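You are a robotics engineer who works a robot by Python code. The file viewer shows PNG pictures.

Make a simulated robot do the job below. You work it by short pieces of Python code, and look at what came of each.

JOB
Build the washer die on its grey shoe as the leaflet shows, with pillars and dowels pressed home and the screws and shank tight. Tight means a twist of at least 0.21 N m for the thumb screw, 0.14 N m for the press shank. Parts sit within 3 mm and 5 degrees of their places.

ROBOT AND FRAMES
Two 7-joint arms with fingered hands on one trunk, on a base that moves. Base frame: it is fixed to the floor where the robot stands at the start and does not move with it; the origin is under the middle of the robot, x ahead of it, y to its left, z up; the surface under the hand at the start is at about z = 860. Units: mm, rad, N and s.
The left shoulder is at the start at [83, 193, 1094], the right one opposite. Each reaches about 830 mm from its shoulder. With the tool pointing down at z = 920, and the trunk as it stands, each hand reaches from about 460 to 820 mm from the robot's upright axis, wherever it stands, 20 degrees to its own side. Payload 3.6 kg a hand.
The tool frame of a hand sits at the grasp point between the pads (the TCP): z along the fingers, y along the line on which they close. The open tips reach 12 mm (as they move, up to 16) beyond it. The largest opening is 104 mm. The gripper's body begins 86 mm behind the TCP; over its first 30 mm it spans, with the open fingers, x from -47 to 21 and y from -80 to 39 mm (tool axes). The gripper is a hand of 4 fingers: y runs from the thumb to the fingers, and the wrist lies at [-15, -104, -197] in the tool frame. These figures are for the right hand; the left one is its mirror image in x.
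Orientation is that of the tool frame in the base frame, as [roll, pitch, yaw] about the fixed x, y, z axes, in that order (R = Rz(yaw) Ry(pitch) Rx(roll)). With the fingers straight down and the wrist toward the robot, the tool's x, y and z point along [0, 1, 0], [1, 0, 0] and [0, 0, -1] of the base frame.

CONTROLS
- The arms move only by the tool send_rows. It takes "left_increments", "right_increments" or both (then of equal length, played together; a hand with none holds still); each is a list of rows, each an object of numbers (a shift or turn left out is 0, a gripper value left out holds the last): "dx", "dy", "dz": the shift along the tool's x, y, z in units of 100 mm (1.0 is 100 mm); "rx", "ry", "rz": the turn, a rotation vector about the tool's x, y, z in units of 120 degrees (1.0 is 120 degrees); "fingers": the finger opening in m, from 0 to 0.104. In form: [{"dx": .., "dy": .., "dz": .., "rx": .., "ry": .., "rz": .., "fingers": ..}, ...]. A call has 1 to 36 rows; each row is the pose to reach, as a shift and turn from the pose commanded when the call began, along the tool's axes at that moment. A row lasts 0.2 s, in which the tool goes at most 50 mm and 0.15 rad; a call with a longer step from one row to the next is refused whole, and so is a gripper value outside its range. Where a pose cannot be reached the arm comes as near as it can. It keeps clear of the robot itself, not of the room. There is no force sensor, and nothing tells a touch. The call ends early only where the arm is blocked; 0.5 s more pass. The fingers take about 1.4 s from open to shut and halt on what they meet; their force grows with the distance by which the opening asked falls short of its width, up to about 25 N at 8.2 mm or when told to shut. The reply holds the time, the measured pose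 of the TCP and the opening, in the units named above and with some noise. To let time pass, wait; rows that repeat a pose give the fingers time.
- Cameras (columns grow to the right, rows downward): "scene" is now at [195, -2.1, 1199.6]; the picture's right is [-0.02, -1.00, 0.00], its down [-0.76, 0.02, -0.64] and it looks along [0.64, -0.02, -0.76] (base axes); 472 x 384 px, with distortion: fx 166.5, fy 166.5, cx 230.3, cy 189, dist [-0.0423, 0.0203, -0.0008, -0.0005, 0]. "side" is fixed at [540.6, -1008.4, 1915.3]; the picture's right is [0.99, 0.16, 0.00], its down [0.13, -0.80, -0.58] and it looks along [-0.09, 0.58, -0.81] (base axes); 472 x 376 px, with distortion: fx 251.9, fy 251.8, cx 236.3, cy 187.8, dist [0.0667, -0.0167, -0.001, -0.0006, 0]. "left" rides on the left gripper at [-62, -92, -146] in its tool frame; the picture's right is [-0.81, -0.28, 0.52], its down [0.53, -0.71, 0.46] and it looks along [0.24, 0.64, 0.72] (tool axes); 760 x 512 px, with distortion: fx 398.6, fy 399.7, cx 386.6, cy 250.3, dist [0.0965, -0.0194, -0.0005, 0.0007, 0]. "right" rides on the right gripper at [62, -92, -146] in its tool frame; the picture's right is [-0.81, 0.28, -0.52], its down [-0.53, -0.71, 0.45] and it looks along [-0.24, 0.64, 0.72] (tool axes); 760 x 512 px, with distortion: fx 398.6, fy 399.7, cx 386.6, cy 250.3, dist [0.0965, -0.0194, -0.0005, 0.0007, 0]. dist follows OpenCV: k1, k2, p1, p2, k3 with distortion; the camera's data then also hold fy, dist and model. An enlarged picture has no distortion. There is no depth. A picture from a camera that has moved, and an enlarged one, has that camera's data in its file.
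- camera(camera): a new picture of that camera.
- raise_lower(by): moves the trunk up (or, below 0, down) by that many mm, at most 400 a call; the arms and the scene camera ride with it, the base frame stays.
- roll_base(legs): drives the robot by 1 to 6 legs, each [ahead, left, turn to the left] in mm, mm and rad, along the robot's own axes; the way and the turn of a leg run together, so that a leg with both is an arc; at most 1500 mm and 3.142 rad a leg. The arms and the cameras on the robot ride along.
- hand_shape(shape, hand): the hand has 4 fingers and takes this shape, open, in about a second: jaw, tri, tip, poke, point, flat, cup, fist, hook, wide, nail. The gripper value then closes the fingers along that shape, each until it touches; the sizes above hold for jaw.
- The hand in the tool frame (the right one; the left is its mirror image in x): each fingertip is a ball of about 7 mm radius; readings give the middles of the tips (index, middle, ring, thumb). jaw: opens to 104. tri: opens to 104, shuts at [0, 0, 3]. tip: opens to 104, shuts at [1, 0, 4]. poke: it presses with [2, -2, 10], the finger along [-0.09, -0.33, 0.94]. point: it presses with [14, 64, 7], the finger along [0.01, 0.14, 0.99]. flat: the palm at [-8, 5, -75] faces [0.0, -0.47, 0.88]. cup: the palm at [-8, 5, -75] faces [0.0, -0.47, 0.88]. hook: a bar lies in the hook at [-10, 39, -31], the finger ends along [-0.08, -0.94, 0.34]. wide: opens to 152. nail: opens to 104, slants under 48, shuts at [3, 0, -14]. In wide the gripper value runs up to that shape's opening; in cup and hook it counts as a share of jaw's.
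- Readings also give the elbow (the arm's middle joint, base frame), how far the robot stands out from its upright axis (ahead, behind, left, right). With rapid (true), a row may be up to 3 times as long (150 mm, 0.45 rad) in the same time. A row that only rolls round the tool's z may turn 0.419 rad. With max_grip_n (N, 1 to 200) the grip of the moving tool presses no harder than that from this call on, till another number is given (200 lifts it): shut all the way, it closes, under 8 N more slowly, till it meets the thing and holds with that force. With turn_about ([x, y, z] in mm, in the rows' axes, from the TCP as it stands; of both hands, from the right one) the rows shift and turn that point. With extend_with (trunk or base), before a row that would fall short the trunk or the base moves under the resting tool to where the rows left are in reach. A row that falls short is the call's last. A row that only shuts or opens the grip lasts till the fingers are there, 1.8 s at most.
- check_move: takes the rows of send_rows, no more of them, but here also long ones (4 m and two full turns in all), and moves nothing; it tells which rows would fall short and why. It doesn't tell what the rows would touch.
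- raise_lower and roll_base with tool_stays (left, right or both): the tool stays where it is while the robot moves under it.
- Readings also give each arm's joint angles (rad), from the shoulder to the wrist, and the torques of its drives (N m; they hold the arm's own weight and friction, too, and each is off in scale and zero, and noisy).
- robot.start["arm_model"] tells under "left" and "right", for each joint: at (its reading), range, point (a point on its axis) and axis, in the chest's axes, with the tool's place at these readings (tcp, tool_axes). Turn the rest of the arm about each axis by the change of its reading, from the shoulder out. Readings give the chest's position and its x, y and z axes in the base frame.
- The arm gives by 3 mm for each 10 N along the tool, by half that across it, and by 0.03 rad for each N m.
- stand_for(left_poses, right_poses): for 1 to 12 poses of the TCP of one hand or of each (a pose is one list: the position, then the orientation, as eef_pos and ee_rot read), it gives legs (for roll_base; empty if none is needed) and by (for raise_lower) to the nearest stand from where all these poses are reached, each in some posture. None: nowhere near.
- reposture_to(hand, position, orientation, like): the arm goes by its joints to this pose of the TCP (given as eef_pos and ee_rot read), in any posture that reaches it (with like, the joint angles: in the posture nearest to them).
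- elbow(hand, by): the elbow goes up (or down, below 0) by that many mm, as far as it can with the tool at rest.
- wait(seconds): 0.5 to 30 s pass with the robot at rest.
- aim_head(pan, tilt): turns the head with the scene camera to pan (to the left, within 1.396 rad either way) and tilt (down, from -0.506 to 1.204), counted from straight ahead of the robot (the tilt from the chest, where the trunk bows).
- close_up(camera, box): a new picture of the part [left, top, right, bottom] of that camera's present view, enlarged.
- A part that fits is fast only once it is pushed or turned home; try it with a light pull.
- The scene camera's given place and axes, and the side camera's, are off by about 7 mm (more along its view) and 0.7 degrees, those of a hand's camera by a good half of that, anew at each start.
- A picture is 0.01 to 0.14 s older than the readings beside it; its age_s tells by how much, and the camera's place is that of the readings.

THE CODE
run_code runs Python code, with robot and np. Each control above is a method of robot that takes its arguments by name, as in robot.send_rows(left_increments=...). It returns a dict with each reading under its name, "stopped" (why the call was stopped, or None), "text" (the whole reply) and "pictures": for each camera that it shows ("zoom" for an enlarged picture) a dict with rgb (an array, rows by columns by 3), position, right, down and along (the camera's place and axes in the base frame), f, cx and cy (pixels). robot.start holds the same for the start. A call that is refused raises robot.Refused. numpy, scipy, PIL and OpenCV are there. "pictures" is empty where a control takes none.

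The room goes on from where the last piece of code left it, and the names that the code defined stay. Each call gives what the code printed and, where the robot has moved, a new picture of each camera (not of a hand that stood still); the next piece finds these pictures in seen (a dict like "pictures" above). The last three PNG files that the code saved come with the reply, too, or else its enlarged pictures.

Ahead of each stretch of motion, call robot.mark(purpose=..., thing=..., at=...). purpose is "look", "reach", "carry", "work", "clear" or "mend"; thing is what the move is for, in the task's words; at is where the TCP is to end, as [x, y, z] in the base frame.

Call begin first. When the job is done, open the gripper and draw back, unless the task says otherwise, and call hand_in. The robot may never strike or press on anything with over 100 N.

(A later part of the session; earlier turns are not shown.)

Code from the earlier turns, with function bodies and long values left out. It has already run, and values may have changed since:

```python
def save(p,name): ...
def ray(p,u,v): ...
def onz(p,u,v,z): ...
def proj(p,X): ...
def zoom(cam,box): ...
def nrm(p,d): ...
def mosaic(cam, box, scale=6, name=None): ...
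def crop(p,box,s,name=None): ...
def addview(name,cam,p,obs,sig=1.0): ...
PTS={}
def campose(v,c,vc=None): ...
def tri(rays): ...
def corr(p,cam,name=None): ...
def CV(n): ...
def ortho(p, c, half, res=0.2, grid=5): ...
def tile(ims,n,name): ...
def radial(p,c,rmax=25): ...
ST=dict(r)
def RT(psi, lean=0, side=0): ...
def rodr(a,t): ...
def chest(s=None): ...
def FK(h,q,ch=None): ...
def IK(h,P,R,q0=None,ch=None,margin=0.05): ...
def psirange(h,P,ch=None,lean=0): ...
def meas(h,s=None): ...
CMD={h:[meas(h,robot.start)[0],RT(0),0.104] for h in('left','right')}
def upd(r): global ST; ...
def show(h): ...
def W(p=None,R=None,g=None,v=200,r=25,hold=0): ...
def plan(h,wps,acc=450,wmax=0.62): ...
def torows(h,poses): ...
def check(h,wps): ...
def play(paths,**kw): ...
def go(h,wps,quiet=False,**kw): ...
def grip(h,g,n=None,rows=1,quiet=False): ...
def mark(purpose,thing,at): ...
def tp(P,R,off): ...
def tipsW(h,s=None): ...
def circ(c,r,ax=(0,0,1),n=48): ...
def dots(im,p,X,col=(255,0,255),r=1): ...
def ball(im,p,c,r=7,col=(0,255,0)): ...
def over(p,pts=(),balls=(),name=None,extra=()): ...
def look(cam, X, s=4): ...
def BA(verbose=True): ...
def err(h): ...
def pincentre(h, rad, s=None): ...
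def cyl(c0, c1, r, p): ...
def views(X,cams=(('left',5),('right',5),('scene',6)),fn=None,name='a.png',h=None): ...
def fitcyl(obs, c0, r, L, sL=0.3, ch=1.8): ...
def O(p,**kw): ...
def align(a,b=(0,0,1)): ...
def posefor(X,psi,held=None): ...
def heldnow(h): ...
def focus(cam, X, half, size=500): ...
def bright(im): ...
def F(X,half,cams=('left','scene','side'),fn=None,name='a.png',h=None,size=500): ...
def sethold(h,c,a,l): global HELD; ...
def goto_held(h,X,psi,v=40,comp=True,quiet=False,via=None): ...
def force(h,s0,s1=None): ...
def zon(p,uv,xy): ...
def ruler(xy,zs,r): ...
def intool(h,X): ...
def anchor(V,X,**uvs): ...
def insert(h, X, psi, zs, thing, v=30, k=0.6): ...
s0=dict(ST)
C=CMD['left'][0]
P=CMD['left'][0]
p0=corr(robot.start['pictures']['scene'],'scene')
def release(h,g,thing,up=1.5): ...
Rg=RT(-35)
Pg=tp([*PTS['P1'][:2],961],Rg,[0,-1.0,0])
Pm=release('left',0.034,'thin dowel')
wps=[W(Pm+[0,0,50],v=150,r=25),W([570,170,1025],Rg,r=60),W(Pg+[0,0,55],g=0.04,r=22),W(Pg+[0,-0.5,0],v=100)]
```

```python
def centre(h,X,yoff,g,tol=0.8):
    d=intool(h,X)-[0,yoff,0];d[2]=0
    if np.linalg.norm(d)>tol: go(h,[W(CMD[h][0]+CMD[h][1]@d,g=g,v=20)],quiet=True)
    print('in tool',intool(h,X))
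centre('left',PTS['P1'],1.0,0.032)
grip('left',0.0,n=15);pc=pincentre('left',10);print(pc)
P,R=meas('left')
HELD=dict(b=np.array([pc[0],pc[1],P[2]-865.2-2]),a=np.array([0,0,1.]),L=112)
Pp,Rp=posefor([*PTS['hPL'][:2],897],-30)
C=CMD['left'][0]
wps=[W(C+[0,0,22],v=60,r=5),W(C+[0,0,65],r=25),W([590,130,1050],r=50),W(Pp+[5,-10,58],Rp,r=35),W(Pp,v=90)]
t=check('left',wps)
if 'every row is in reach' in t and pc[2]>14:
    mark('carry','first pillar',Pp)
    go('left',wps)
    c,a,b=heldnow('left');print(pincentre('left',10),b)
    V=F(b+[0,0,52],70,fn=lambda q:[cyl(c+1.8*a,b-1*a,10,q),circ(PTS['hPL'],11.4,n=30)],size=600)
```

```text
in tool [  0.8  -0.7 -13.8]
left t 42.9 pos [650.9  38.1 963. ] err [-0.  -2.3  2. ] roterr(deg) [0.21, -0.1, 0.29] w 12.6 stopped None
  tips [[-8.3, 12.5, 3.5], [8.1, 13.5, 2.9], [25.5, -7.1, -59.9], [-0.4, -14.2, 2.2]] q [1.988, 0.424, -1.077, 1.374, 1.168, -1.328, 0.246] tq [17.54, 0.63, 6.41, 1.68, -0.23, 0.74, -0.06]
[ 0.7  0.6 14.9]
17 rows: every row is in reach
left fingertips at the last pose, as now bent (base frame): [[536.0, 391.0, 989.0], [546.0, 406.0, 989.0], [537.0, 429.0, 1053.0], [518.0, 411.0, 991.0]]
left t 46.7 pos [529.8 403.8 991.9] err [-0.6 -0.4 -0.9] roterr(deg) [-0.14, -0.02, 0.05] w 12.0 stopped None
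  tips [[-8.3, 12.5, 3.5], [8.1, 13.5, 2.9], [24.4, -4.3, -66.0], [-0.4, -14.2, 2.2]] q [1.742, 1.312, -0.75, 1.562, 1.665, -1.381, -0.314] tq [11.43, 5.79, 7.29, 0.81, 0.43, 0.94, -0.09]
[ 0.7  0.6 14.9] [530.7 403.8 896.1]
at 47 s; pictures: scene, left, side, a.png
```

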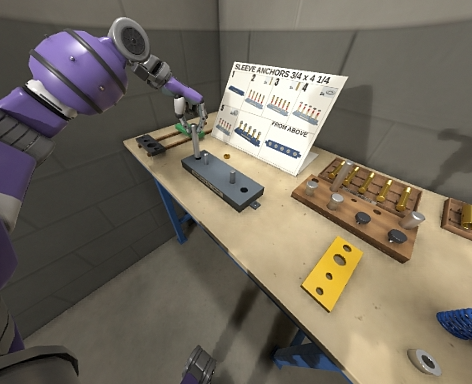

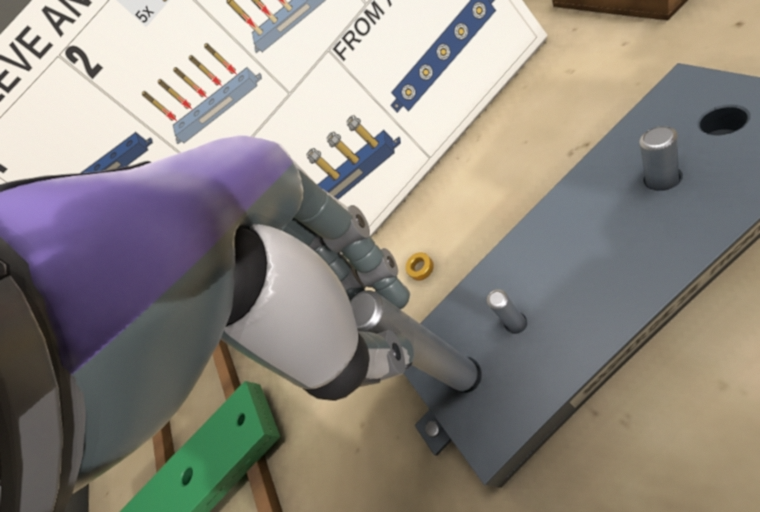

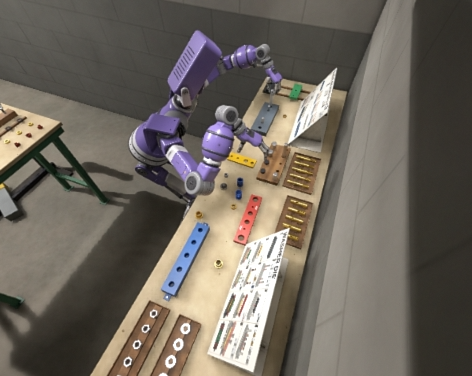

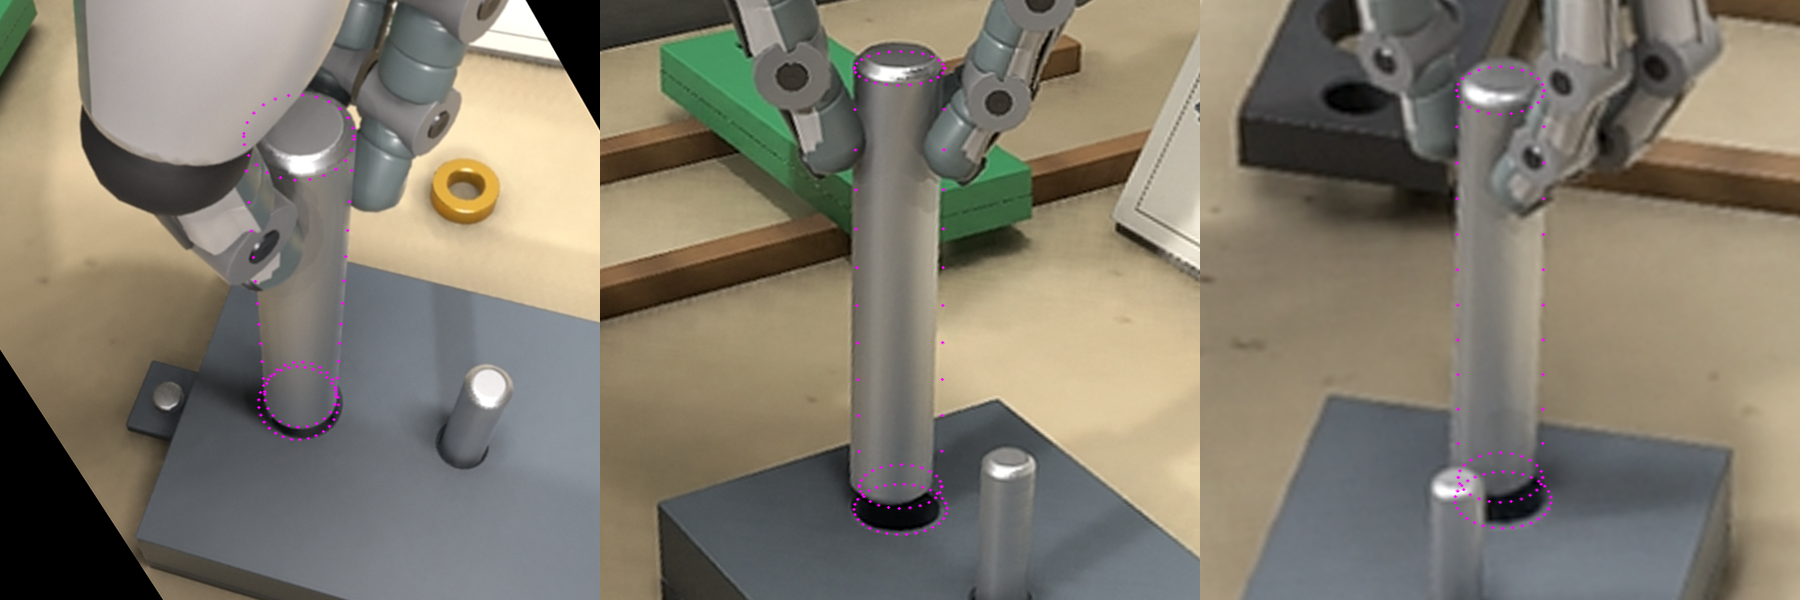

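```python
anchor(V,PTS['hPL'],left=(300,404),scene=(297,509),side=(299,497))
obs=O(V['left'],s=[(349,240),(340,370),(260,320),(262,380)],b=[(300,428)],c=[(303,122)])+O(V['scene'],s=[(253,220),(251,470),(340,220),(333,470)],b=[(292,503)],c=[(297,58)])+O(V['side'],s=[(255,240),(251,440),(343,260),(337,440)])
c,a,l=fitcyl(obs,c,10,112,1,ch=1.5);sethold('left',c,a,l)
d=insert('left',PTS['hPL'],-30,[892],'first pillar')
```

```text
left shift [2.  2.1]; scene shift [-3.   0.6]; side shift [-3.5 -2.4]; 
top [ 531.7  404.  1008.8] tilt deg [-0.9  0.2] L 111.5 bottom [529.9 404.4 897.3] res [ 0.1  0.5 -0.3  0.2 -0.2 -0.2 -0.4 -0.2  0.2  0.2 -0.2 -0.4  0.1 -0.   0.4  0.6 -0.1  0.1  0.6  0.2]
held [ 0.7 -0.3 94.6] [-0.2 -1. ]
lined up, off [0.8 1.  1. ]
at 47 s; pictures: scene, left, side
```

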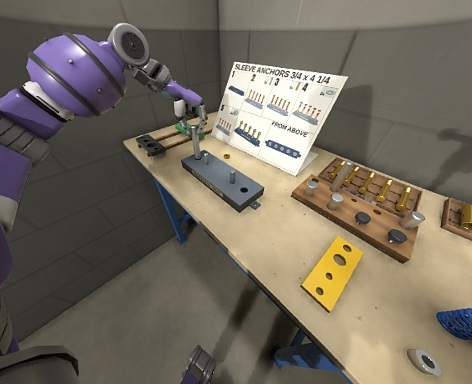

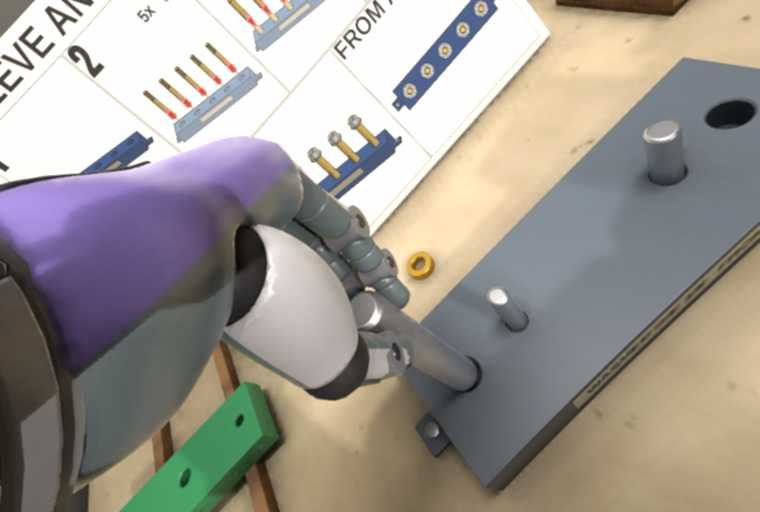

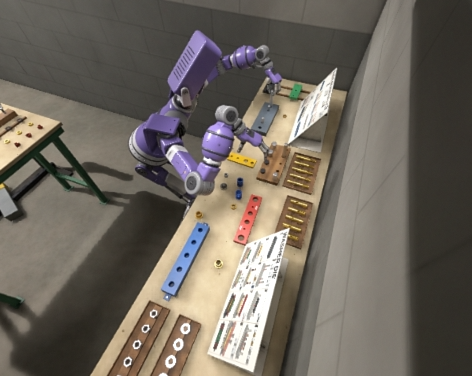

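```python
def presshome(h,d,thing,z0=892):
    global s0
    s0=dict(ST);C=CMD[h][0]-0.7*d*[1,1,0]
    mark('work',thing,C-[0,0,z0-870])
    go(h,[W(C+[0,0,-2],v=20,r=1),W(C+[0,0,-12],v=30)],quiet=True);f=force(h,s0);print(err(h),heldnow(h)[2],f)
    if f[2]>-7 and err(h)[2]<5.5:
        go(h,[W(C+[0,0,-(z0-870)-10],v=30)],max_grip_n=25);print(heldnow(h)[2],force(h,s0))
presshome('left',d,'first pillar')
V=F(PTS['hPL']+[0,0,50],70,cams=('left','scene'),fn=lambda q:ruler(PTS['hPL'],[982],8.3)+ruler(PTS['hPL'],[890.1],11.4))
```

```text
[-0.3 -0.3  0.9] [530.8 403.7 880.9] [ 1.9  0.2 -0.4]
left t 49.5 pos [528.6 402.6 963.6] err [-0.9 -1.1  9. ] roterr(deg) [-0.1, -0.61, 0.16] w 9.7 stopped None
  tips [[-9.4, 9.2, 2.8], [8.1, 13.5, 2.9], [24.4, -4.3, -66.0], [1.3, -12.9, 1.2]] q [1.709, 1.377, -0.843, 1.613, 1.707, -1.227, -0.335] tq [4.28, 5.27, 2.8, -0.33, -1.11, 0.33, -0.2]
[531.3 402.7 869. ] [  4.6   2.5 -14.8]
at 49 s; pictures: scene, left, side, a.png
```

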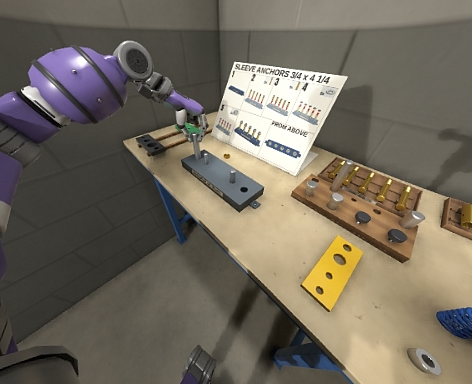

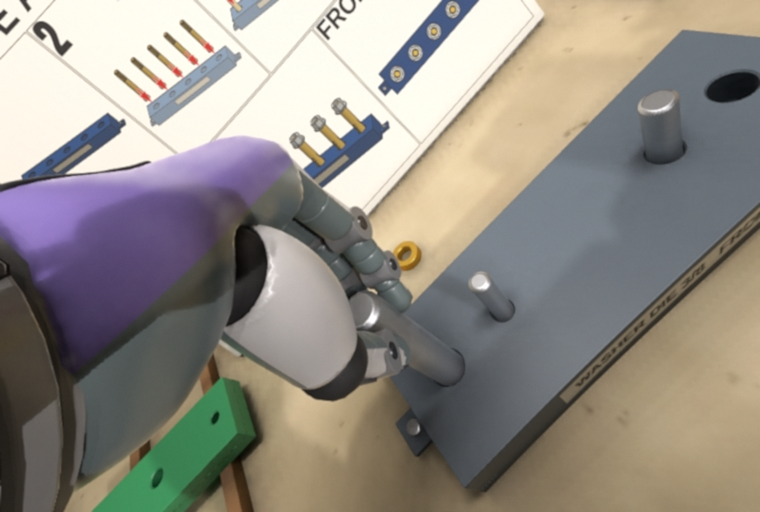

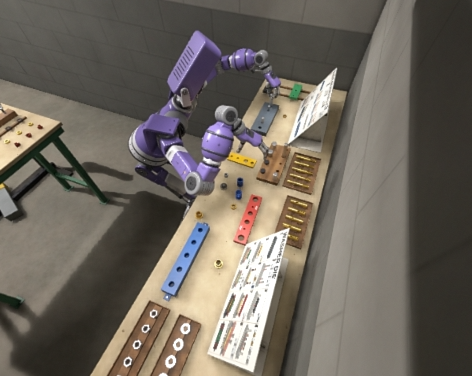

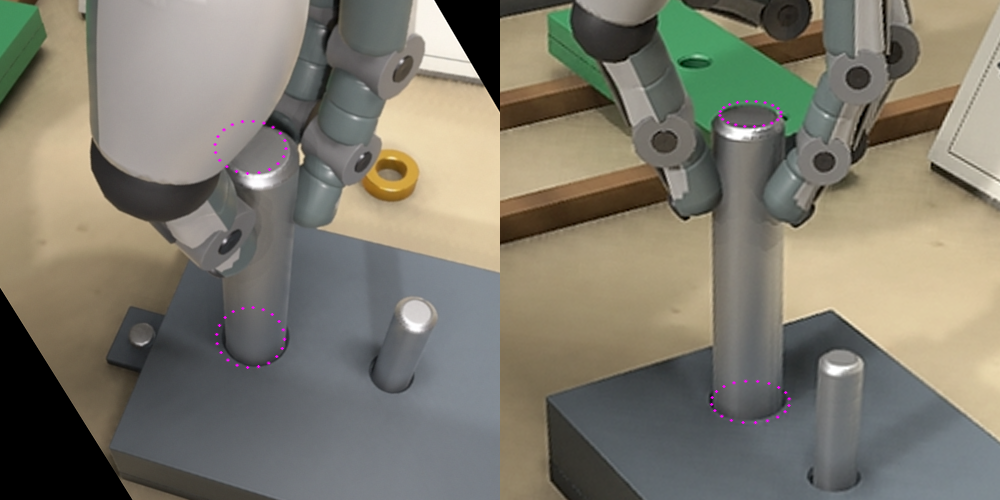

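```python
def pull(h,thing,d=7,n=8):
    P=CMD[h][0];Pm=meas(h)[0];mark('work',thing,Pm+[0,0,d])
    go(h,[W([P[0],P[1],Pm[2]+d],v=30)],max_grip_n=n);print(force(h,s0))
pull('left','first pillar')
V=F(PTS['hPL']+[0,0,50],70,cams=('left','scene'),fn=lambda q:ruler(PTS['hPL'],[981.5],8.3))
```

```text
left t 50.5 pos [529.4 403.  967.8] err [-0.1 -0.7 -2.8] roterr(deg) [0.12, 0.12, -0.07] w 10.1 stopped None
  tips [[-8.7, 11.4, 4.1], [8.1, 13.5, 2.9], [24.4, -4.3, -66.0], [-1.6, -13.5, 2.2]] q [1.724, 1.365, -0.834, 1.602, 1.702, -1.262, -0.332] tq [14.26, 6.63, 10.34, 0.81, 0.55, 1.61, 0.04]
[1.5 0.4 6.8]
at 50 s; pictures: scene, left, side, a.png
```

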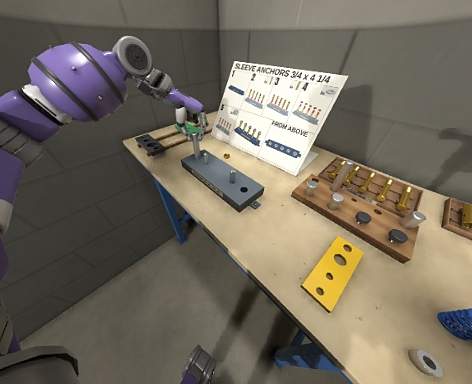

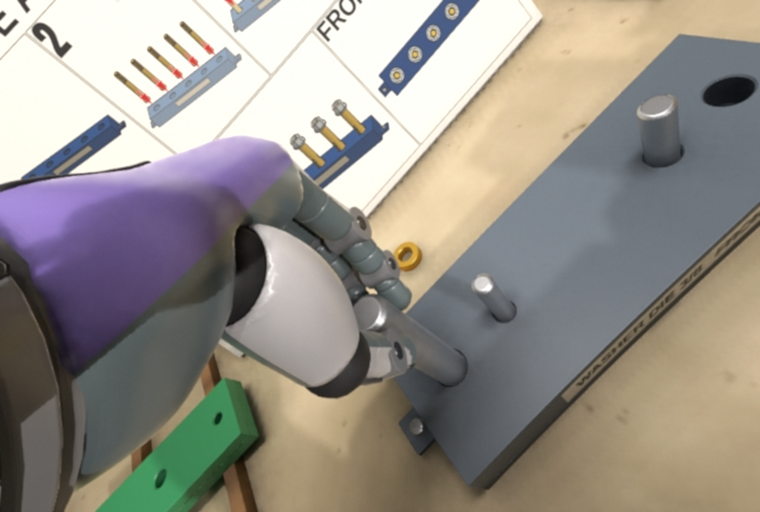

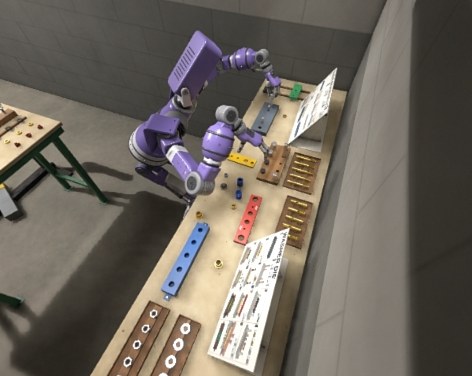

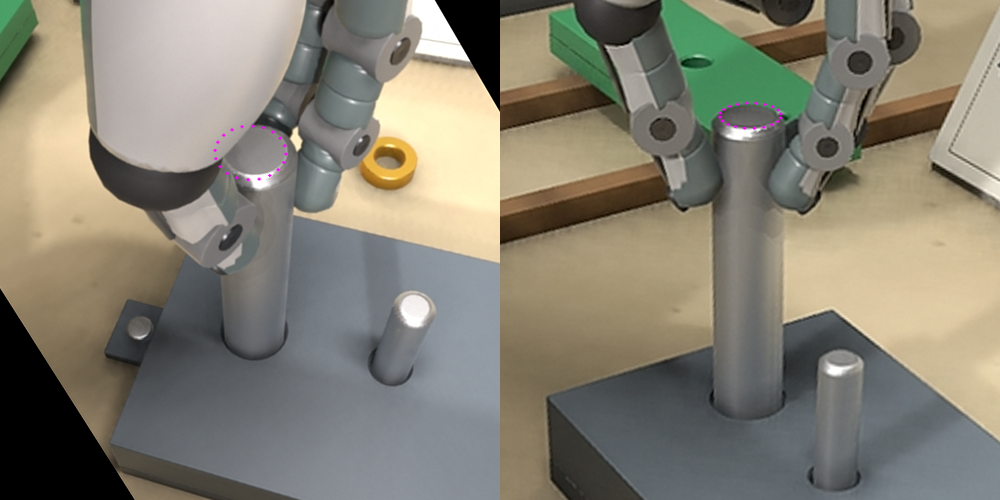

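```python
Rg=RT(-35);Pg=tp([*PTS['P2'][:2],961],Rg,[0,-1.0,0])
Pm=release('left',0.04,'first pillar')
wps=[W(Pm+[0,0,50],v=150,r=20),W([585,150,1030],Rg,r=60),W(Pg+[0,0,58],g=0.04,r=22),W(Pg+[0.6,0,0],v=100)]
mark('reach','second pillar',Pg)
go('left',wps)
centre('left',PTS['P2'],1.0,0.032,tol=1.3)
grip('left',0.0,n=15);pc=pincentre('left',10);print(pc)
P,R=meas('left')
HELD=dict(b=np.array([pc[0],pc[1],P[2]-865.2-2.5]),a=np.array([0,0,1.]),L=111.5)
Pp,Rp=posefor([*PTS['hPR'][:2],896],-35)
C=CMD['left'][0]
wps=[W(C+[0,0,22],v=60,r=5),W(C+[0,0,85],r=25),W([545,100,1048],r=50),W(Pp+[3,-10,45],Rp,r=30),W(Pp,v=90)]
t=check('left',wps)
if 'every row is in reach' in t and pc[2]>14:
    mark('carry','second pillar',Pp)
    go('left',wps)
    c,a,b=heldnow('left');print(pincentre('left',10),b)
    V=F(b+[0,0,52],70,fn=lambda q:[cyl(c+1.8*a,b-1*a,10,q),circ(PTS['hPR'],11.4,n=30)],size=600)
```

```text
left t 55.8 pos [639.4 -14.6 961.7] err [1.  0.2 0.7] roterr(deg) [0.09, 0.12, 0.12] w 38.5 stopped None
  tips [[-8.3, 27.1, 4.1], [8.0, 26.1, 5.2], [24.7, -6.7, -56.1], [0.8, -28.1, 2.9]] q [1.991, 0.316, -1.11, 1.367, 1.11, -1.33, 0.349] tq [17.58, -0.08, 6.4, 1.8, -0.19, 0.72, -0.07]
in tool [  1.1   0.5 -15.4]
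left t 58.0 pos [636.2 -15.3 960.6] err [-0.5 -0.4 -0.4] roterr(deg) [-0.01, 0.19, 0.12] w 13.3 stopped None
  tips [[-9.1, 12.3, 4.1], [8.4, 12.7, 4.1], [25.2, -7.4, -60.6], [0.2, -14.0, 1.9]] q [1.99, 0.319, -1.11, 1.375, 1.108, -1.332, 0.353] tq [18.01, 0.03, 6.41, 2.22, -0.21, 0.77, -0.12]
[-0.1  0.7 14.7]
14 rows: every row is in reach
left fingertips at the last pose, as now bent (base frame): [[489.0, 179.0, 986.0], [500.0, 193.0, 986.0], [493.0, 218.0, 1050.0], [473.0, 202.0, 988.0]]
left t 61.2 pos [485.  194.5 989.8] err [0.4 1.  0.9] roterr(deg) [-0.01, 0.19, 0.12] w 12.9 stopped None
  tips [[-9.1, 12.3, 4.1], [8.4, 12.7, 4.1], [24.5, -4.4, -65.9], [-0.9, -14.7, 2.9]] q [1.812, 1.11, -0.831, 2.114, 1.454, -1.41, 0.332] tq [12.0, 2.73, 7.0, -0.22, -0.32, 0.93, -0.1]
[-0.1  0.3 15. ] [485.2 194.  896.9]
at 61 s; pictures: scene, left, side, a.png
```

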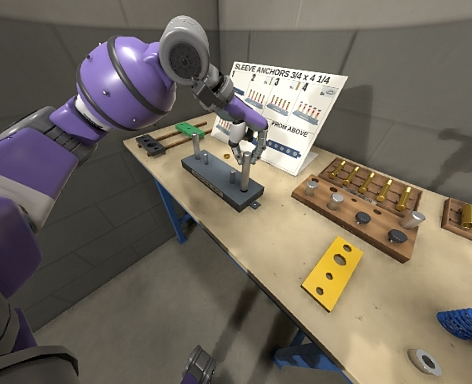

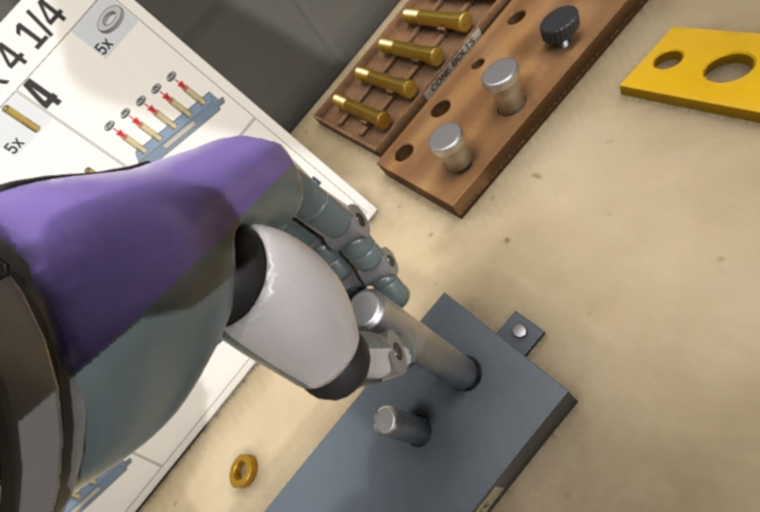

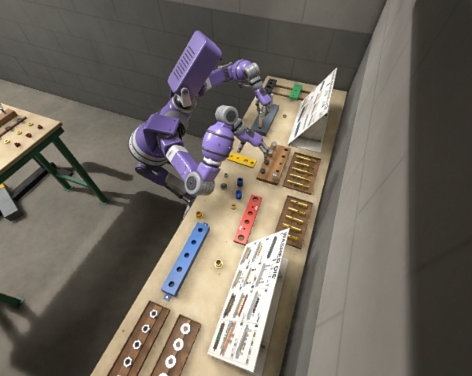

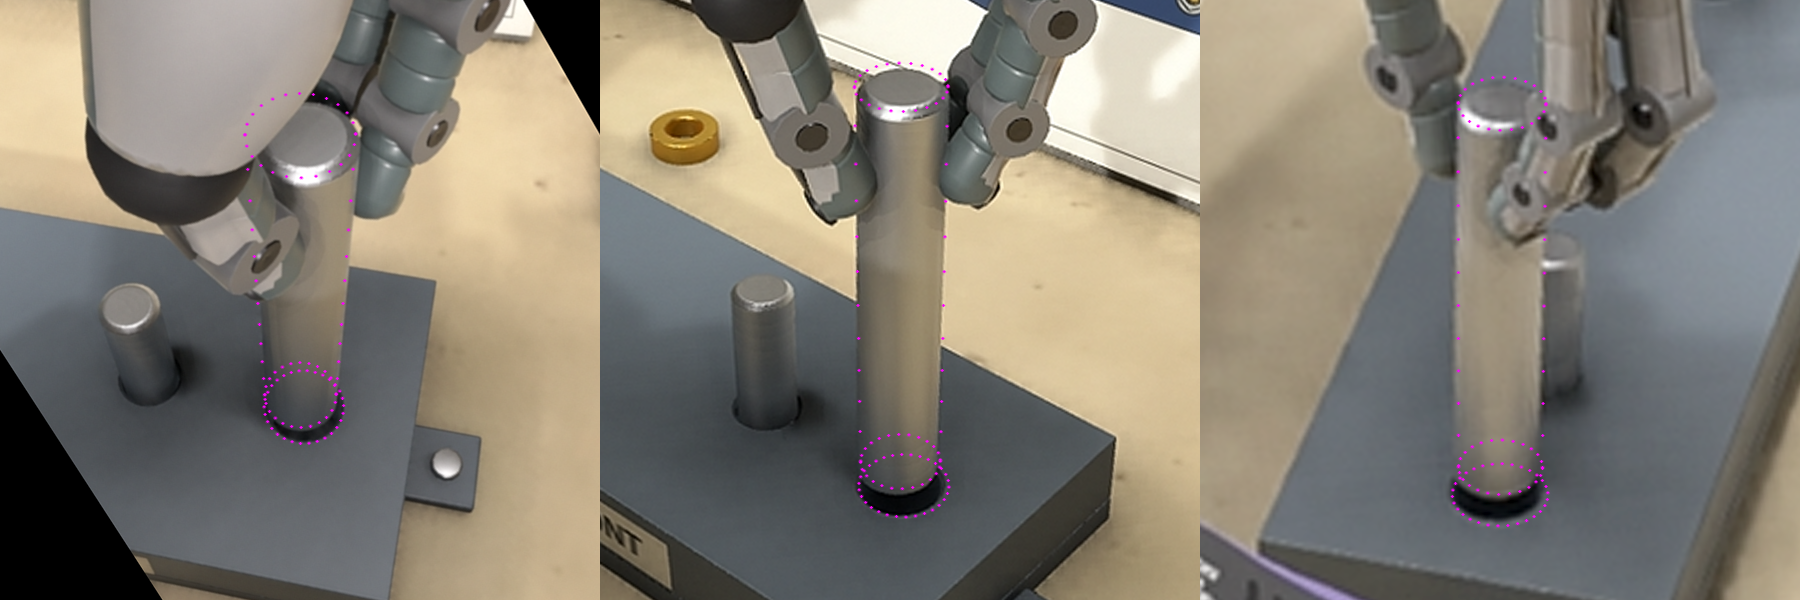

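```python
anchor(V,PTS['hPR'],left=(304,406),scene=(302,485),side=(297,492))
obs=O(V['left'],s=[(350,260),(340,370),(261,320),(264,380)],b=[(301,428)],c=[(306,133)])+O(V['scene'],s=[(257,260),(258,440),(343,260),(339,440)],b=[(299,493)],c=[(303,88)])+O(V['side'],s=[(256,240),(254,440),(342,300),(340,440)])
c,a,l=fitcyl(obs,c,10,111.5,1,ch=1.5);sethold('left',c,a,l)
d=c+a*l-PTS['hPR'];print(d)
if np.linalg.norm(d[:2])<1.8:
    presshome('left',d,'second pillar',z0=(c+a*l)[2]-0.9)
V=F(PTS['hPR']+[0,0,50],70,cams=('left','scene'),fn=lambda q:ruler(PTS['hPR'],[981.5],8.3)+ruler(PTS['hPR'],[890.1],11.4))
```

```text
left shift [0.5 0.3]; scene shift [-1.4  0.4]; side shift [-2.6 -2.2]; 
top [ 485.8  193.2 1006.5] tilt deg [-0.3  0.4] L 111.3 bottom [485.1 194.  895.2] res [ 0.2  0.3 -0.1  0.  -0.3 -0.1 -0.1 -0.1  0.1  0.2 -0.4 -0.1  0.2 -0.   0.1  0.1 -0.1  0.3  0.2  0.1]
held [-0.2  0.6 94.6] [ 0.3 -0.4]
[-0.   1.   5.2]
[-1.6 -0.   0.4] [483.3 192.4 882.7] [ 0.2  0.7 -0.8]
left t 63.5 pos [484.5 193.2 963. ] err [-0.2  0.4  8.4] roterr(deg) [-0.06, -0.69, 0.29] w 10.9 stopped None
  tips [[-9.1, 12.3, 4.1], [10.1, 10.6, 4.0], [24.5, -4.4, -65.9], [-0.8, -13.7, 2.9]] q [1.733, 1.138, -0.845, 2.147, 1.395, -1.332, 0.33] tq [4.93, 1.79, 1.46, 0.68, 0.67, -0.23, 0.02]
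[486.1 192.6 868.5] [ -1.6  -2.5 -15.8]
at 63 s; pictures: scene, left, side, a.png
```

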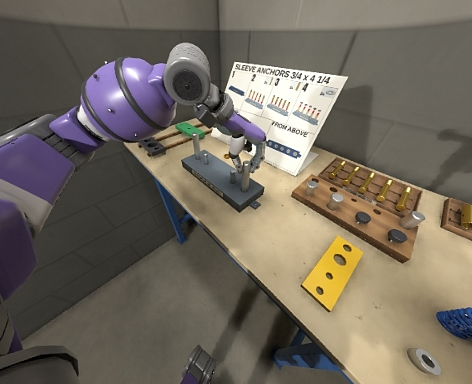

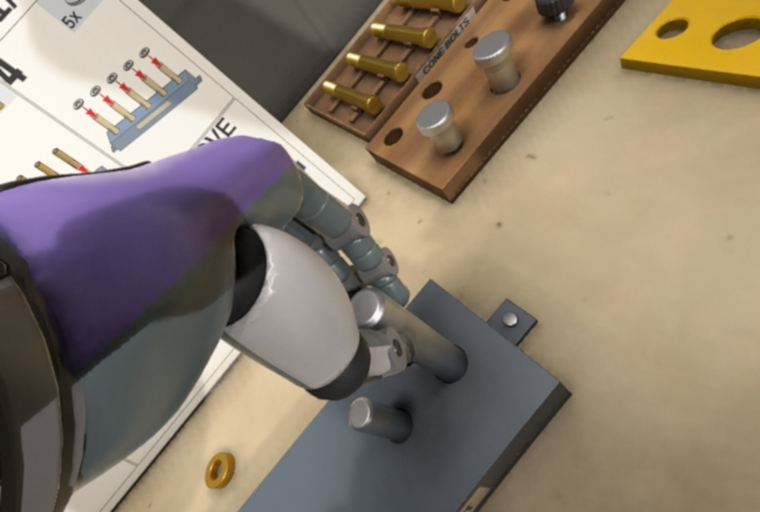

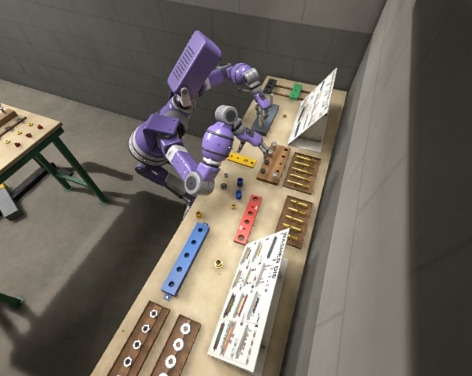

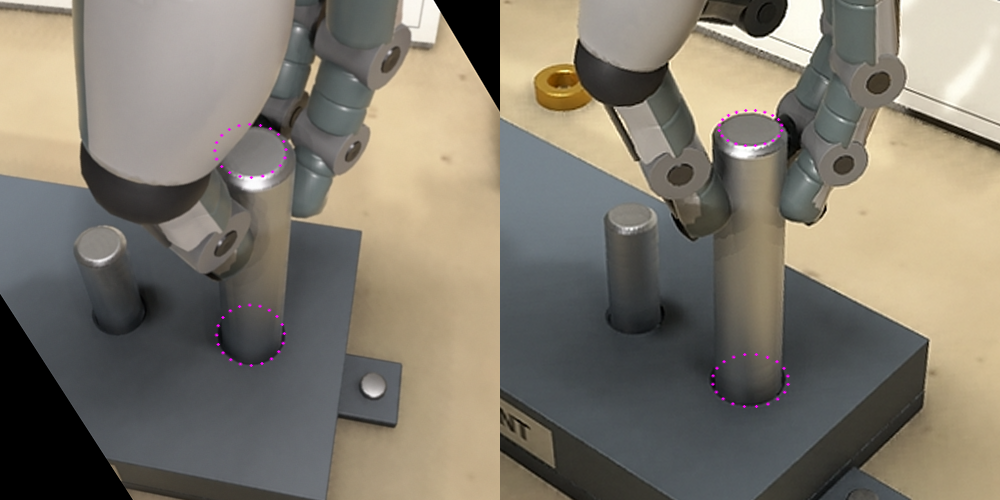

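```python
pull('left','second pillar')
V=F(PTS['hPR']+[0,0,50],70,cams=('left','scene'),fn=lambda q:ruler(PTS['hPR'],[981.5],8.3),size=400,name='b.png')
K1=F(np.array([507,642,889.]),90,cams=('scene','side'),size=600)
```

```text
left t 64.6 pos [485.1 192.2 967.7] err [ 0.4 -0.6 -2.3] roterr(deg) [-0.06, 0.22, 0.18] w 10.0 stopped None
  tips [[-9.1, 12.3, 4.1], [9.2, 11.7, 4.5], [24.5, -4.4, -65.9], [-1.0, -14.5, 2.9]] q [1.752, 1.124, -0.84, 2.138, 1.414, -1.365, 0.333] tq [14.4, 2.78, 9.34, 0.25, -0.15, 1.87, 0.02]
[-1.3 -0.3  6.7]
at 65 s; pictures: scene, left, side, b.png, a.png
```

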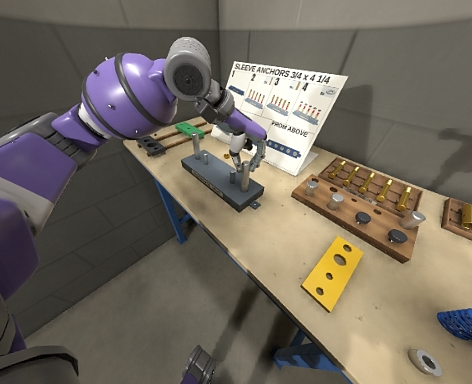

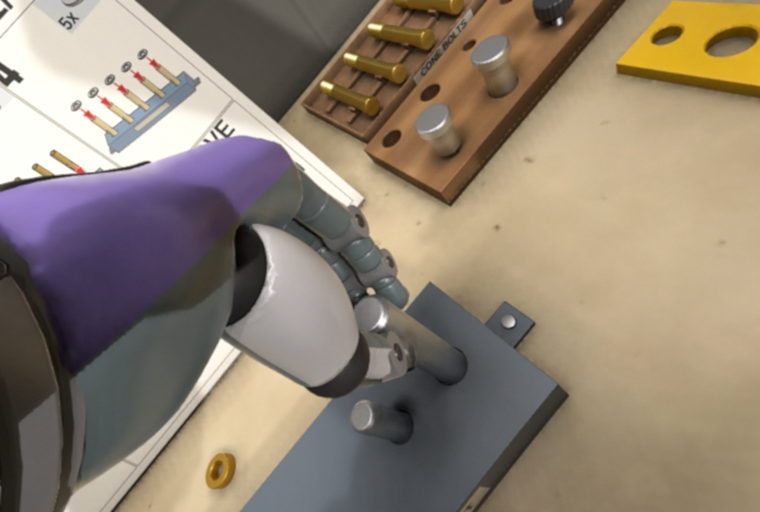

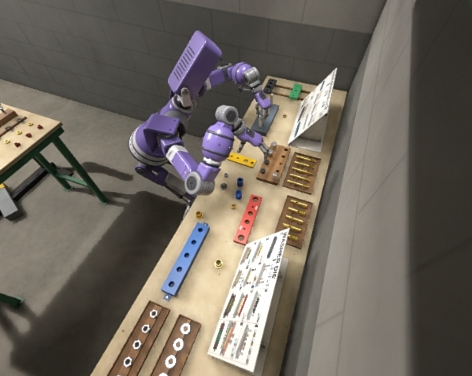

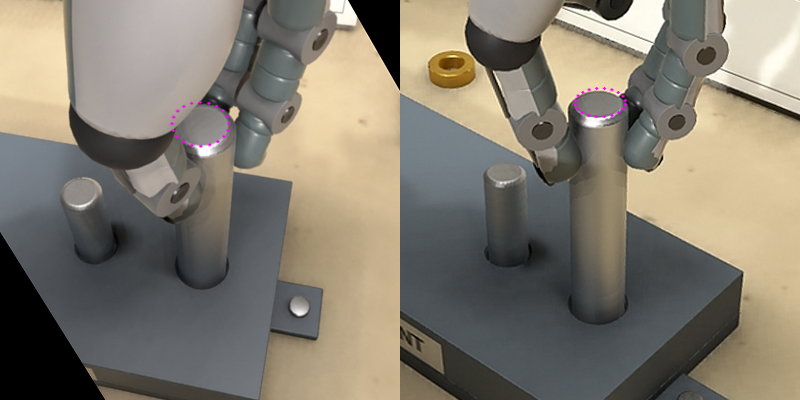

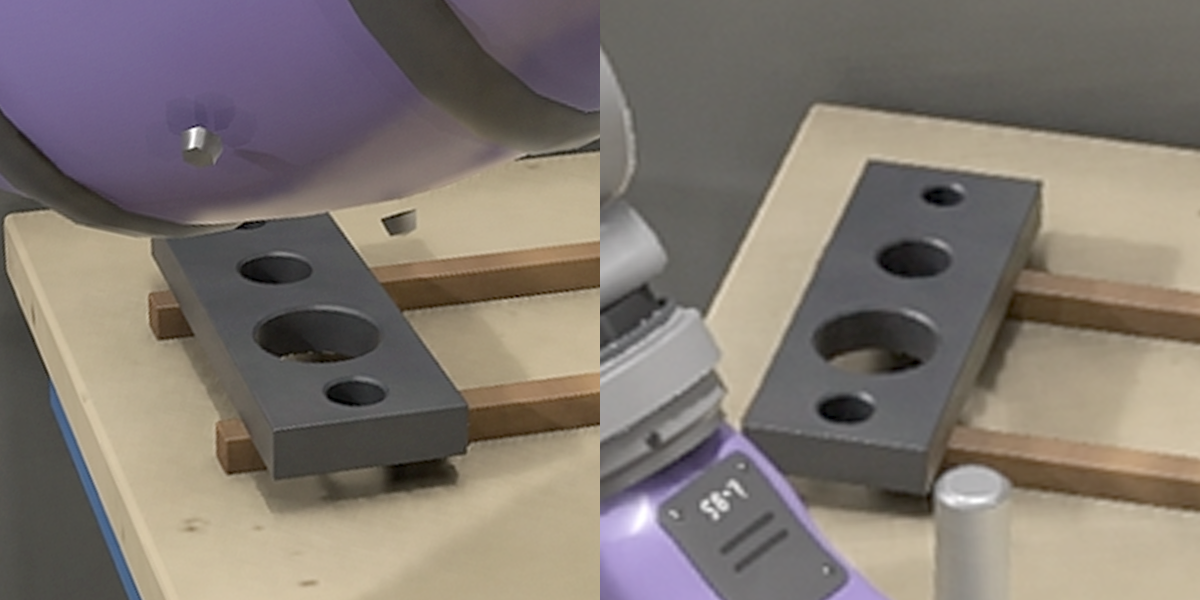

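```python
kk=dict(kR=((356,391),(246,407)),kB=((317,333),(277,342)),kS=((276,268),(315,257)),kFR=((273,431),(144,428)),kBR=((467,404),(328,451)))
for k,(a_,b_) in kk.items():
    PTS[k]=tri([ray(K1['scene'],*a_),ray(K1['side'],*b_)]);print(k,PTS[k],onz(K1['scene'],*a_,889),onz(K1['side'],*b_,889))
print('kL',onz(K1['side'],343,194,889),'kFL',onz(K1['side'],267,160,889),onz(K1['scene'],153,239,889),'kBL',onz(K1['side'],443,181,889))
print('bottom',zon(K1['scene'],(274,479),PTS['kFR']),'batten',onz(K1['scene'],232,440,873),onz(K1['scene'],160,304,873))
kL=onz(K1['side'],343,194,889);kR=onz(K1['side'],246,407,889);print(np.degrees(np.arctan2(*(kL-kR)[[0,1]])),np.linalg.norm(kL-kR))
SC=(PTS['hDL']+PTS['hDR'])/2;U=(PTS['hPL']-PTS['hPR']);U[2]=0;U/=np.linalg.norm(U);VV=np.array([U[1],-U[0],0]);PSI=np.degrees(np.arctan2(VV[1],VV[0]));print(SC,PSI)
Rg=RT(-12.4);Pg=np.array([507.5,645,884.]);Pm=meas('left')[0]
check('left',[W(Pm+[0,0,60],v=150,r=20),W([500,420,1030],Rg,r=60),W(Pg+[0,-20,110],g=0.084,r=50),W(Pg,v=100)])
```

```text
kR [492.5 581.3 889.7] [493. 582. 889.] [492.4 582.7 889. ]
kB [500.6 619.  889. ] [500.8 619.7 889. ] [500.7 618.4 889. ]
kS [511.1 665.7 889.3] [511.3 666.  889. ] [511.  666.7 889. ]
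kFR [462.9 574.  887.4] [461.7 571.9 889. ] [463.1 570.9 889. ]
kBR [516.7 561.5 888.3] [516.2 560.9 889. ] [516.8 559.8 889. ]
kL [519.  703.8 889. ] kFL [495.1 723.8 889. ] [487.1 703.9 889. ] kBL [549.8 712.2 889. ]
bottom [463.  573.9 872.8] batten [462.7 599.1 873. ] [482.7 690.  873. ]
12.375726281757501 123.9706924780099
[508.4 298.6 890.1] -12.311685903375533
20 rows: every row is in reach
left fingertips at the last pose, as now bent (base frame): [[517.0, 634.0, 881.0], [521.0, 651.0, 880.0], [509.0, 670.0, 951.0], [493.0, 647.0, 882.0]]
at 65 s; pictures: scene, side
```

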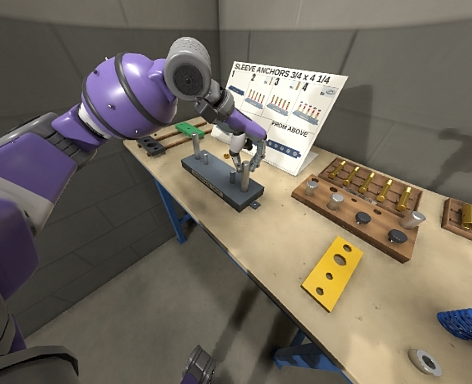

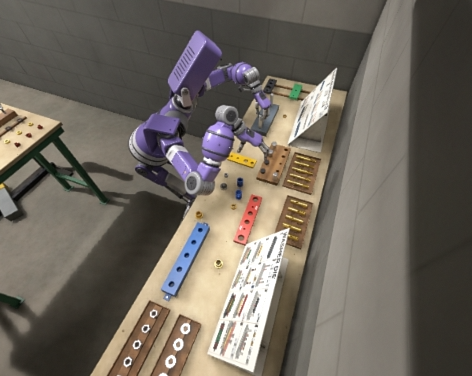

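```python
Rg=RT(PSI);Pg=np.array([506.4,645.5,884.])
Pm=release('left',0.04,'second pillar')
mark('reach','black die plate',Pg)
go('left',[W(Pm+[0,0,60],v=150,r=20),W([495,420,1030],Rg,0.08,r=60),W(Pg+[0,-15,110],g=0.084,r=50),W(Pg+[0,0,35],v=150,r=10),W(Pg,v=80)])
def rect(c,u,L,Wd,n=12):
    u=np.array(u,float);v=np.cross(u,[0,0,1]);v/=np.linalg.norm(v);t=np.linspace(-.5,.5,n)[:,None];t2=np.linspace(-.5,.5,3*n)[:,None]
    return np.vstack([c+u*L*t2+v*Wd/2,c+u*L*t2-v*Wd/2,c+v*Wd*t+u*L/2,c+v*Wd*t-u*L/2])
KC=np.array([505.8,642.8,889])
V=F(KC,90,cams=('left','side'),size=700,fn=lambda q:[rect(KC,U,156,56)]+[circ(KC+U*s,r_) for s,r_ in((-62,9.3),(-24,19),(24,12.3),(62,7.3))],h='left')
```

```text
left t 70.2 pos [506.  647.6 884.6] err [-0.4  2.1  0.6] roterr(deg) [0.09, -0.11, -0.05] w 82.5 stopped None
  tips [[-9.9, 47.7, 3.8], [8.2, 48.9, 4.7], [25.0, -7.7, -56.0], [0.1, -50.2, 3.4]] q [1.67, 1.227, -0.675, 0.634, 1.635, -1.3, -0.949] tq [10.21, 8.1, 4.08, 2.29, 0.4, 0.43, -0.11]
at 70 s; pictures: scene, left, side, a.png
```

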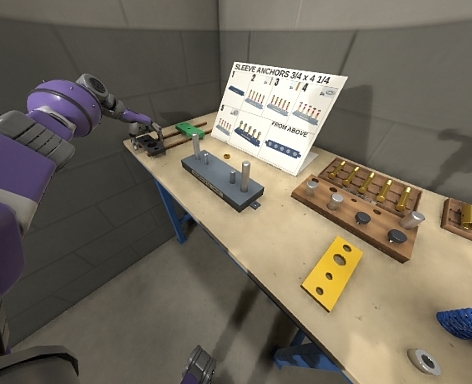

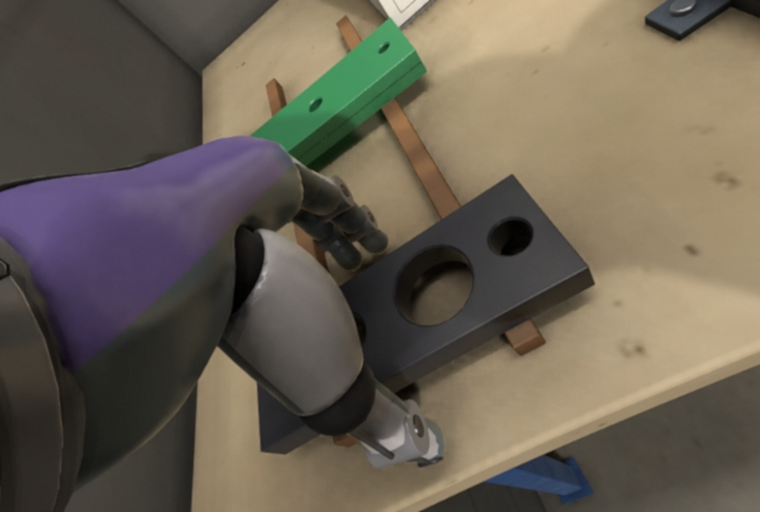

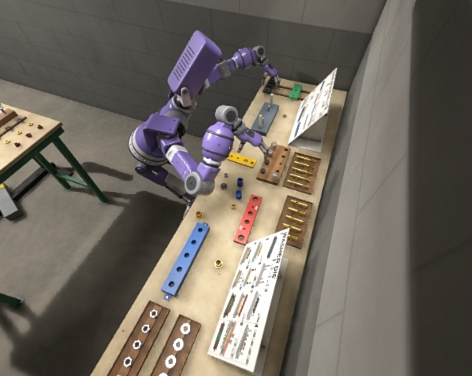

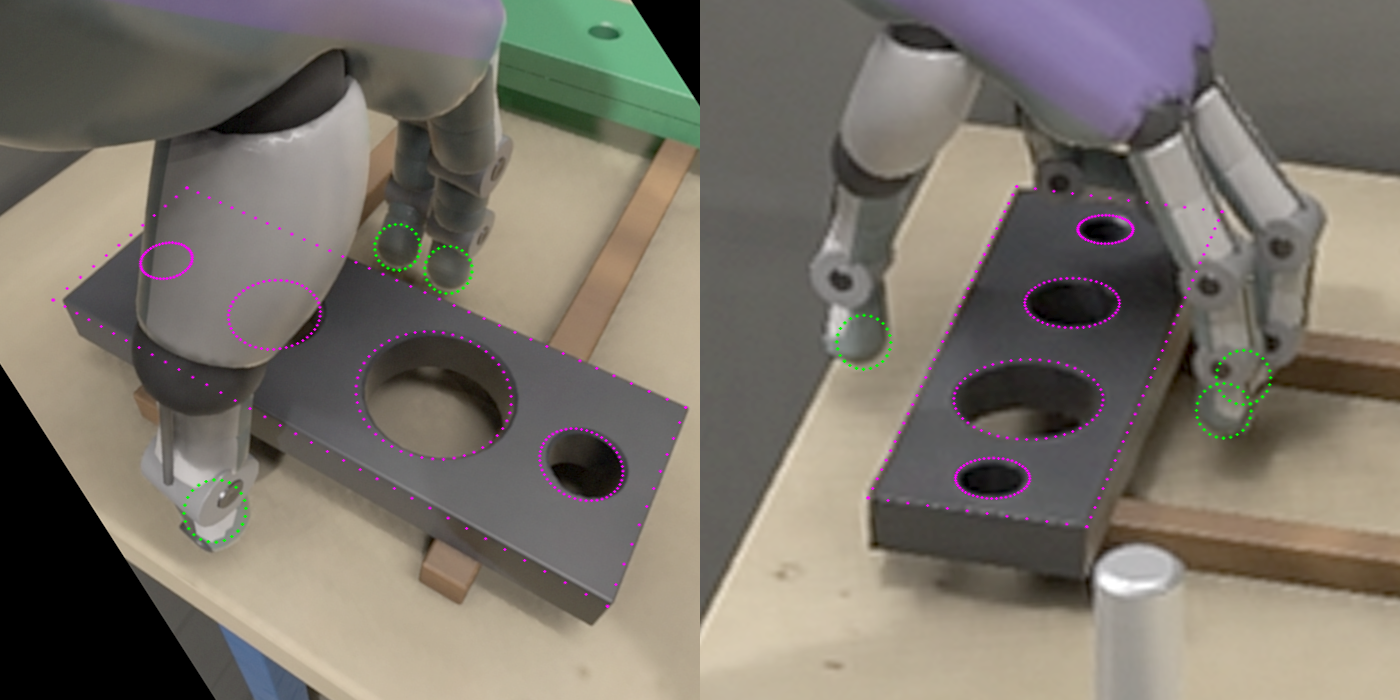

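```python
go('left',[W(CMD['left'][0]-3.0*U+[0,0,-0.5],g=0.066,v=15)],quiet=True)
grip('left',0.0,n=25)
s0=dict(ST);C=CMD['left'][0]
mark('carry','black die plate',[*SC[:2],945])
go('left',[W(C+[0,0,30],v=60)]);print(force('left',s0))
P,R=meas('left');KC=np.array([505.5,641.3,889+P[2]-884])
V=F(KC,90,cams=('left','side','scene'),size=600,fn=lambda q:[rect(KC,U,155,55)]+[circ(KC+U*s,r_) for s,r_ in((-62,9.3),(-24,19),(24,12.3),(62,7.3))])
```

```text
left t 71.9 pos [504.5 642.6 882.8] err [-1.3  0.  -0.7] roterr(deg) [-0.02, -0.09, -0.05] w 50.9 stopped None
  tips [[-9.2, 33.8, 3.9], [8.9, 33.7, 3.4], [24.8, -7.2, -57.0], [-0.5, -31.6, 3.1]] q [1.637, 1.244, -0.67, 0.682, 1.653, -1.288, -0.92] tq [9.09, 9.32, 4.67, 2.1, 0.63, 0.57, -0.08]
left t 73.0 pos [505.6 643.6 913.6] err [-0.2  1.   0.1] roterr(deg) [-0.01, -0.03, -0.05] w 44.7 stopped None
  tips [[-8.9, 33.7, 4.4], [8.1, 33.7, 3.7], [25.2, -5.6, -64.9], [-0.5, -31.6, 3.1]] q [1.733, 1.243, -0.67, 0.679, 1.587, -1.358, -0.894] tq [12.68, 9.43, 6.33, 3.78, 1.38, 1.06, -0.09]
[ 1.7 -1.   7.1]
at 73 s; pictures: scene, left, side, a.png
```

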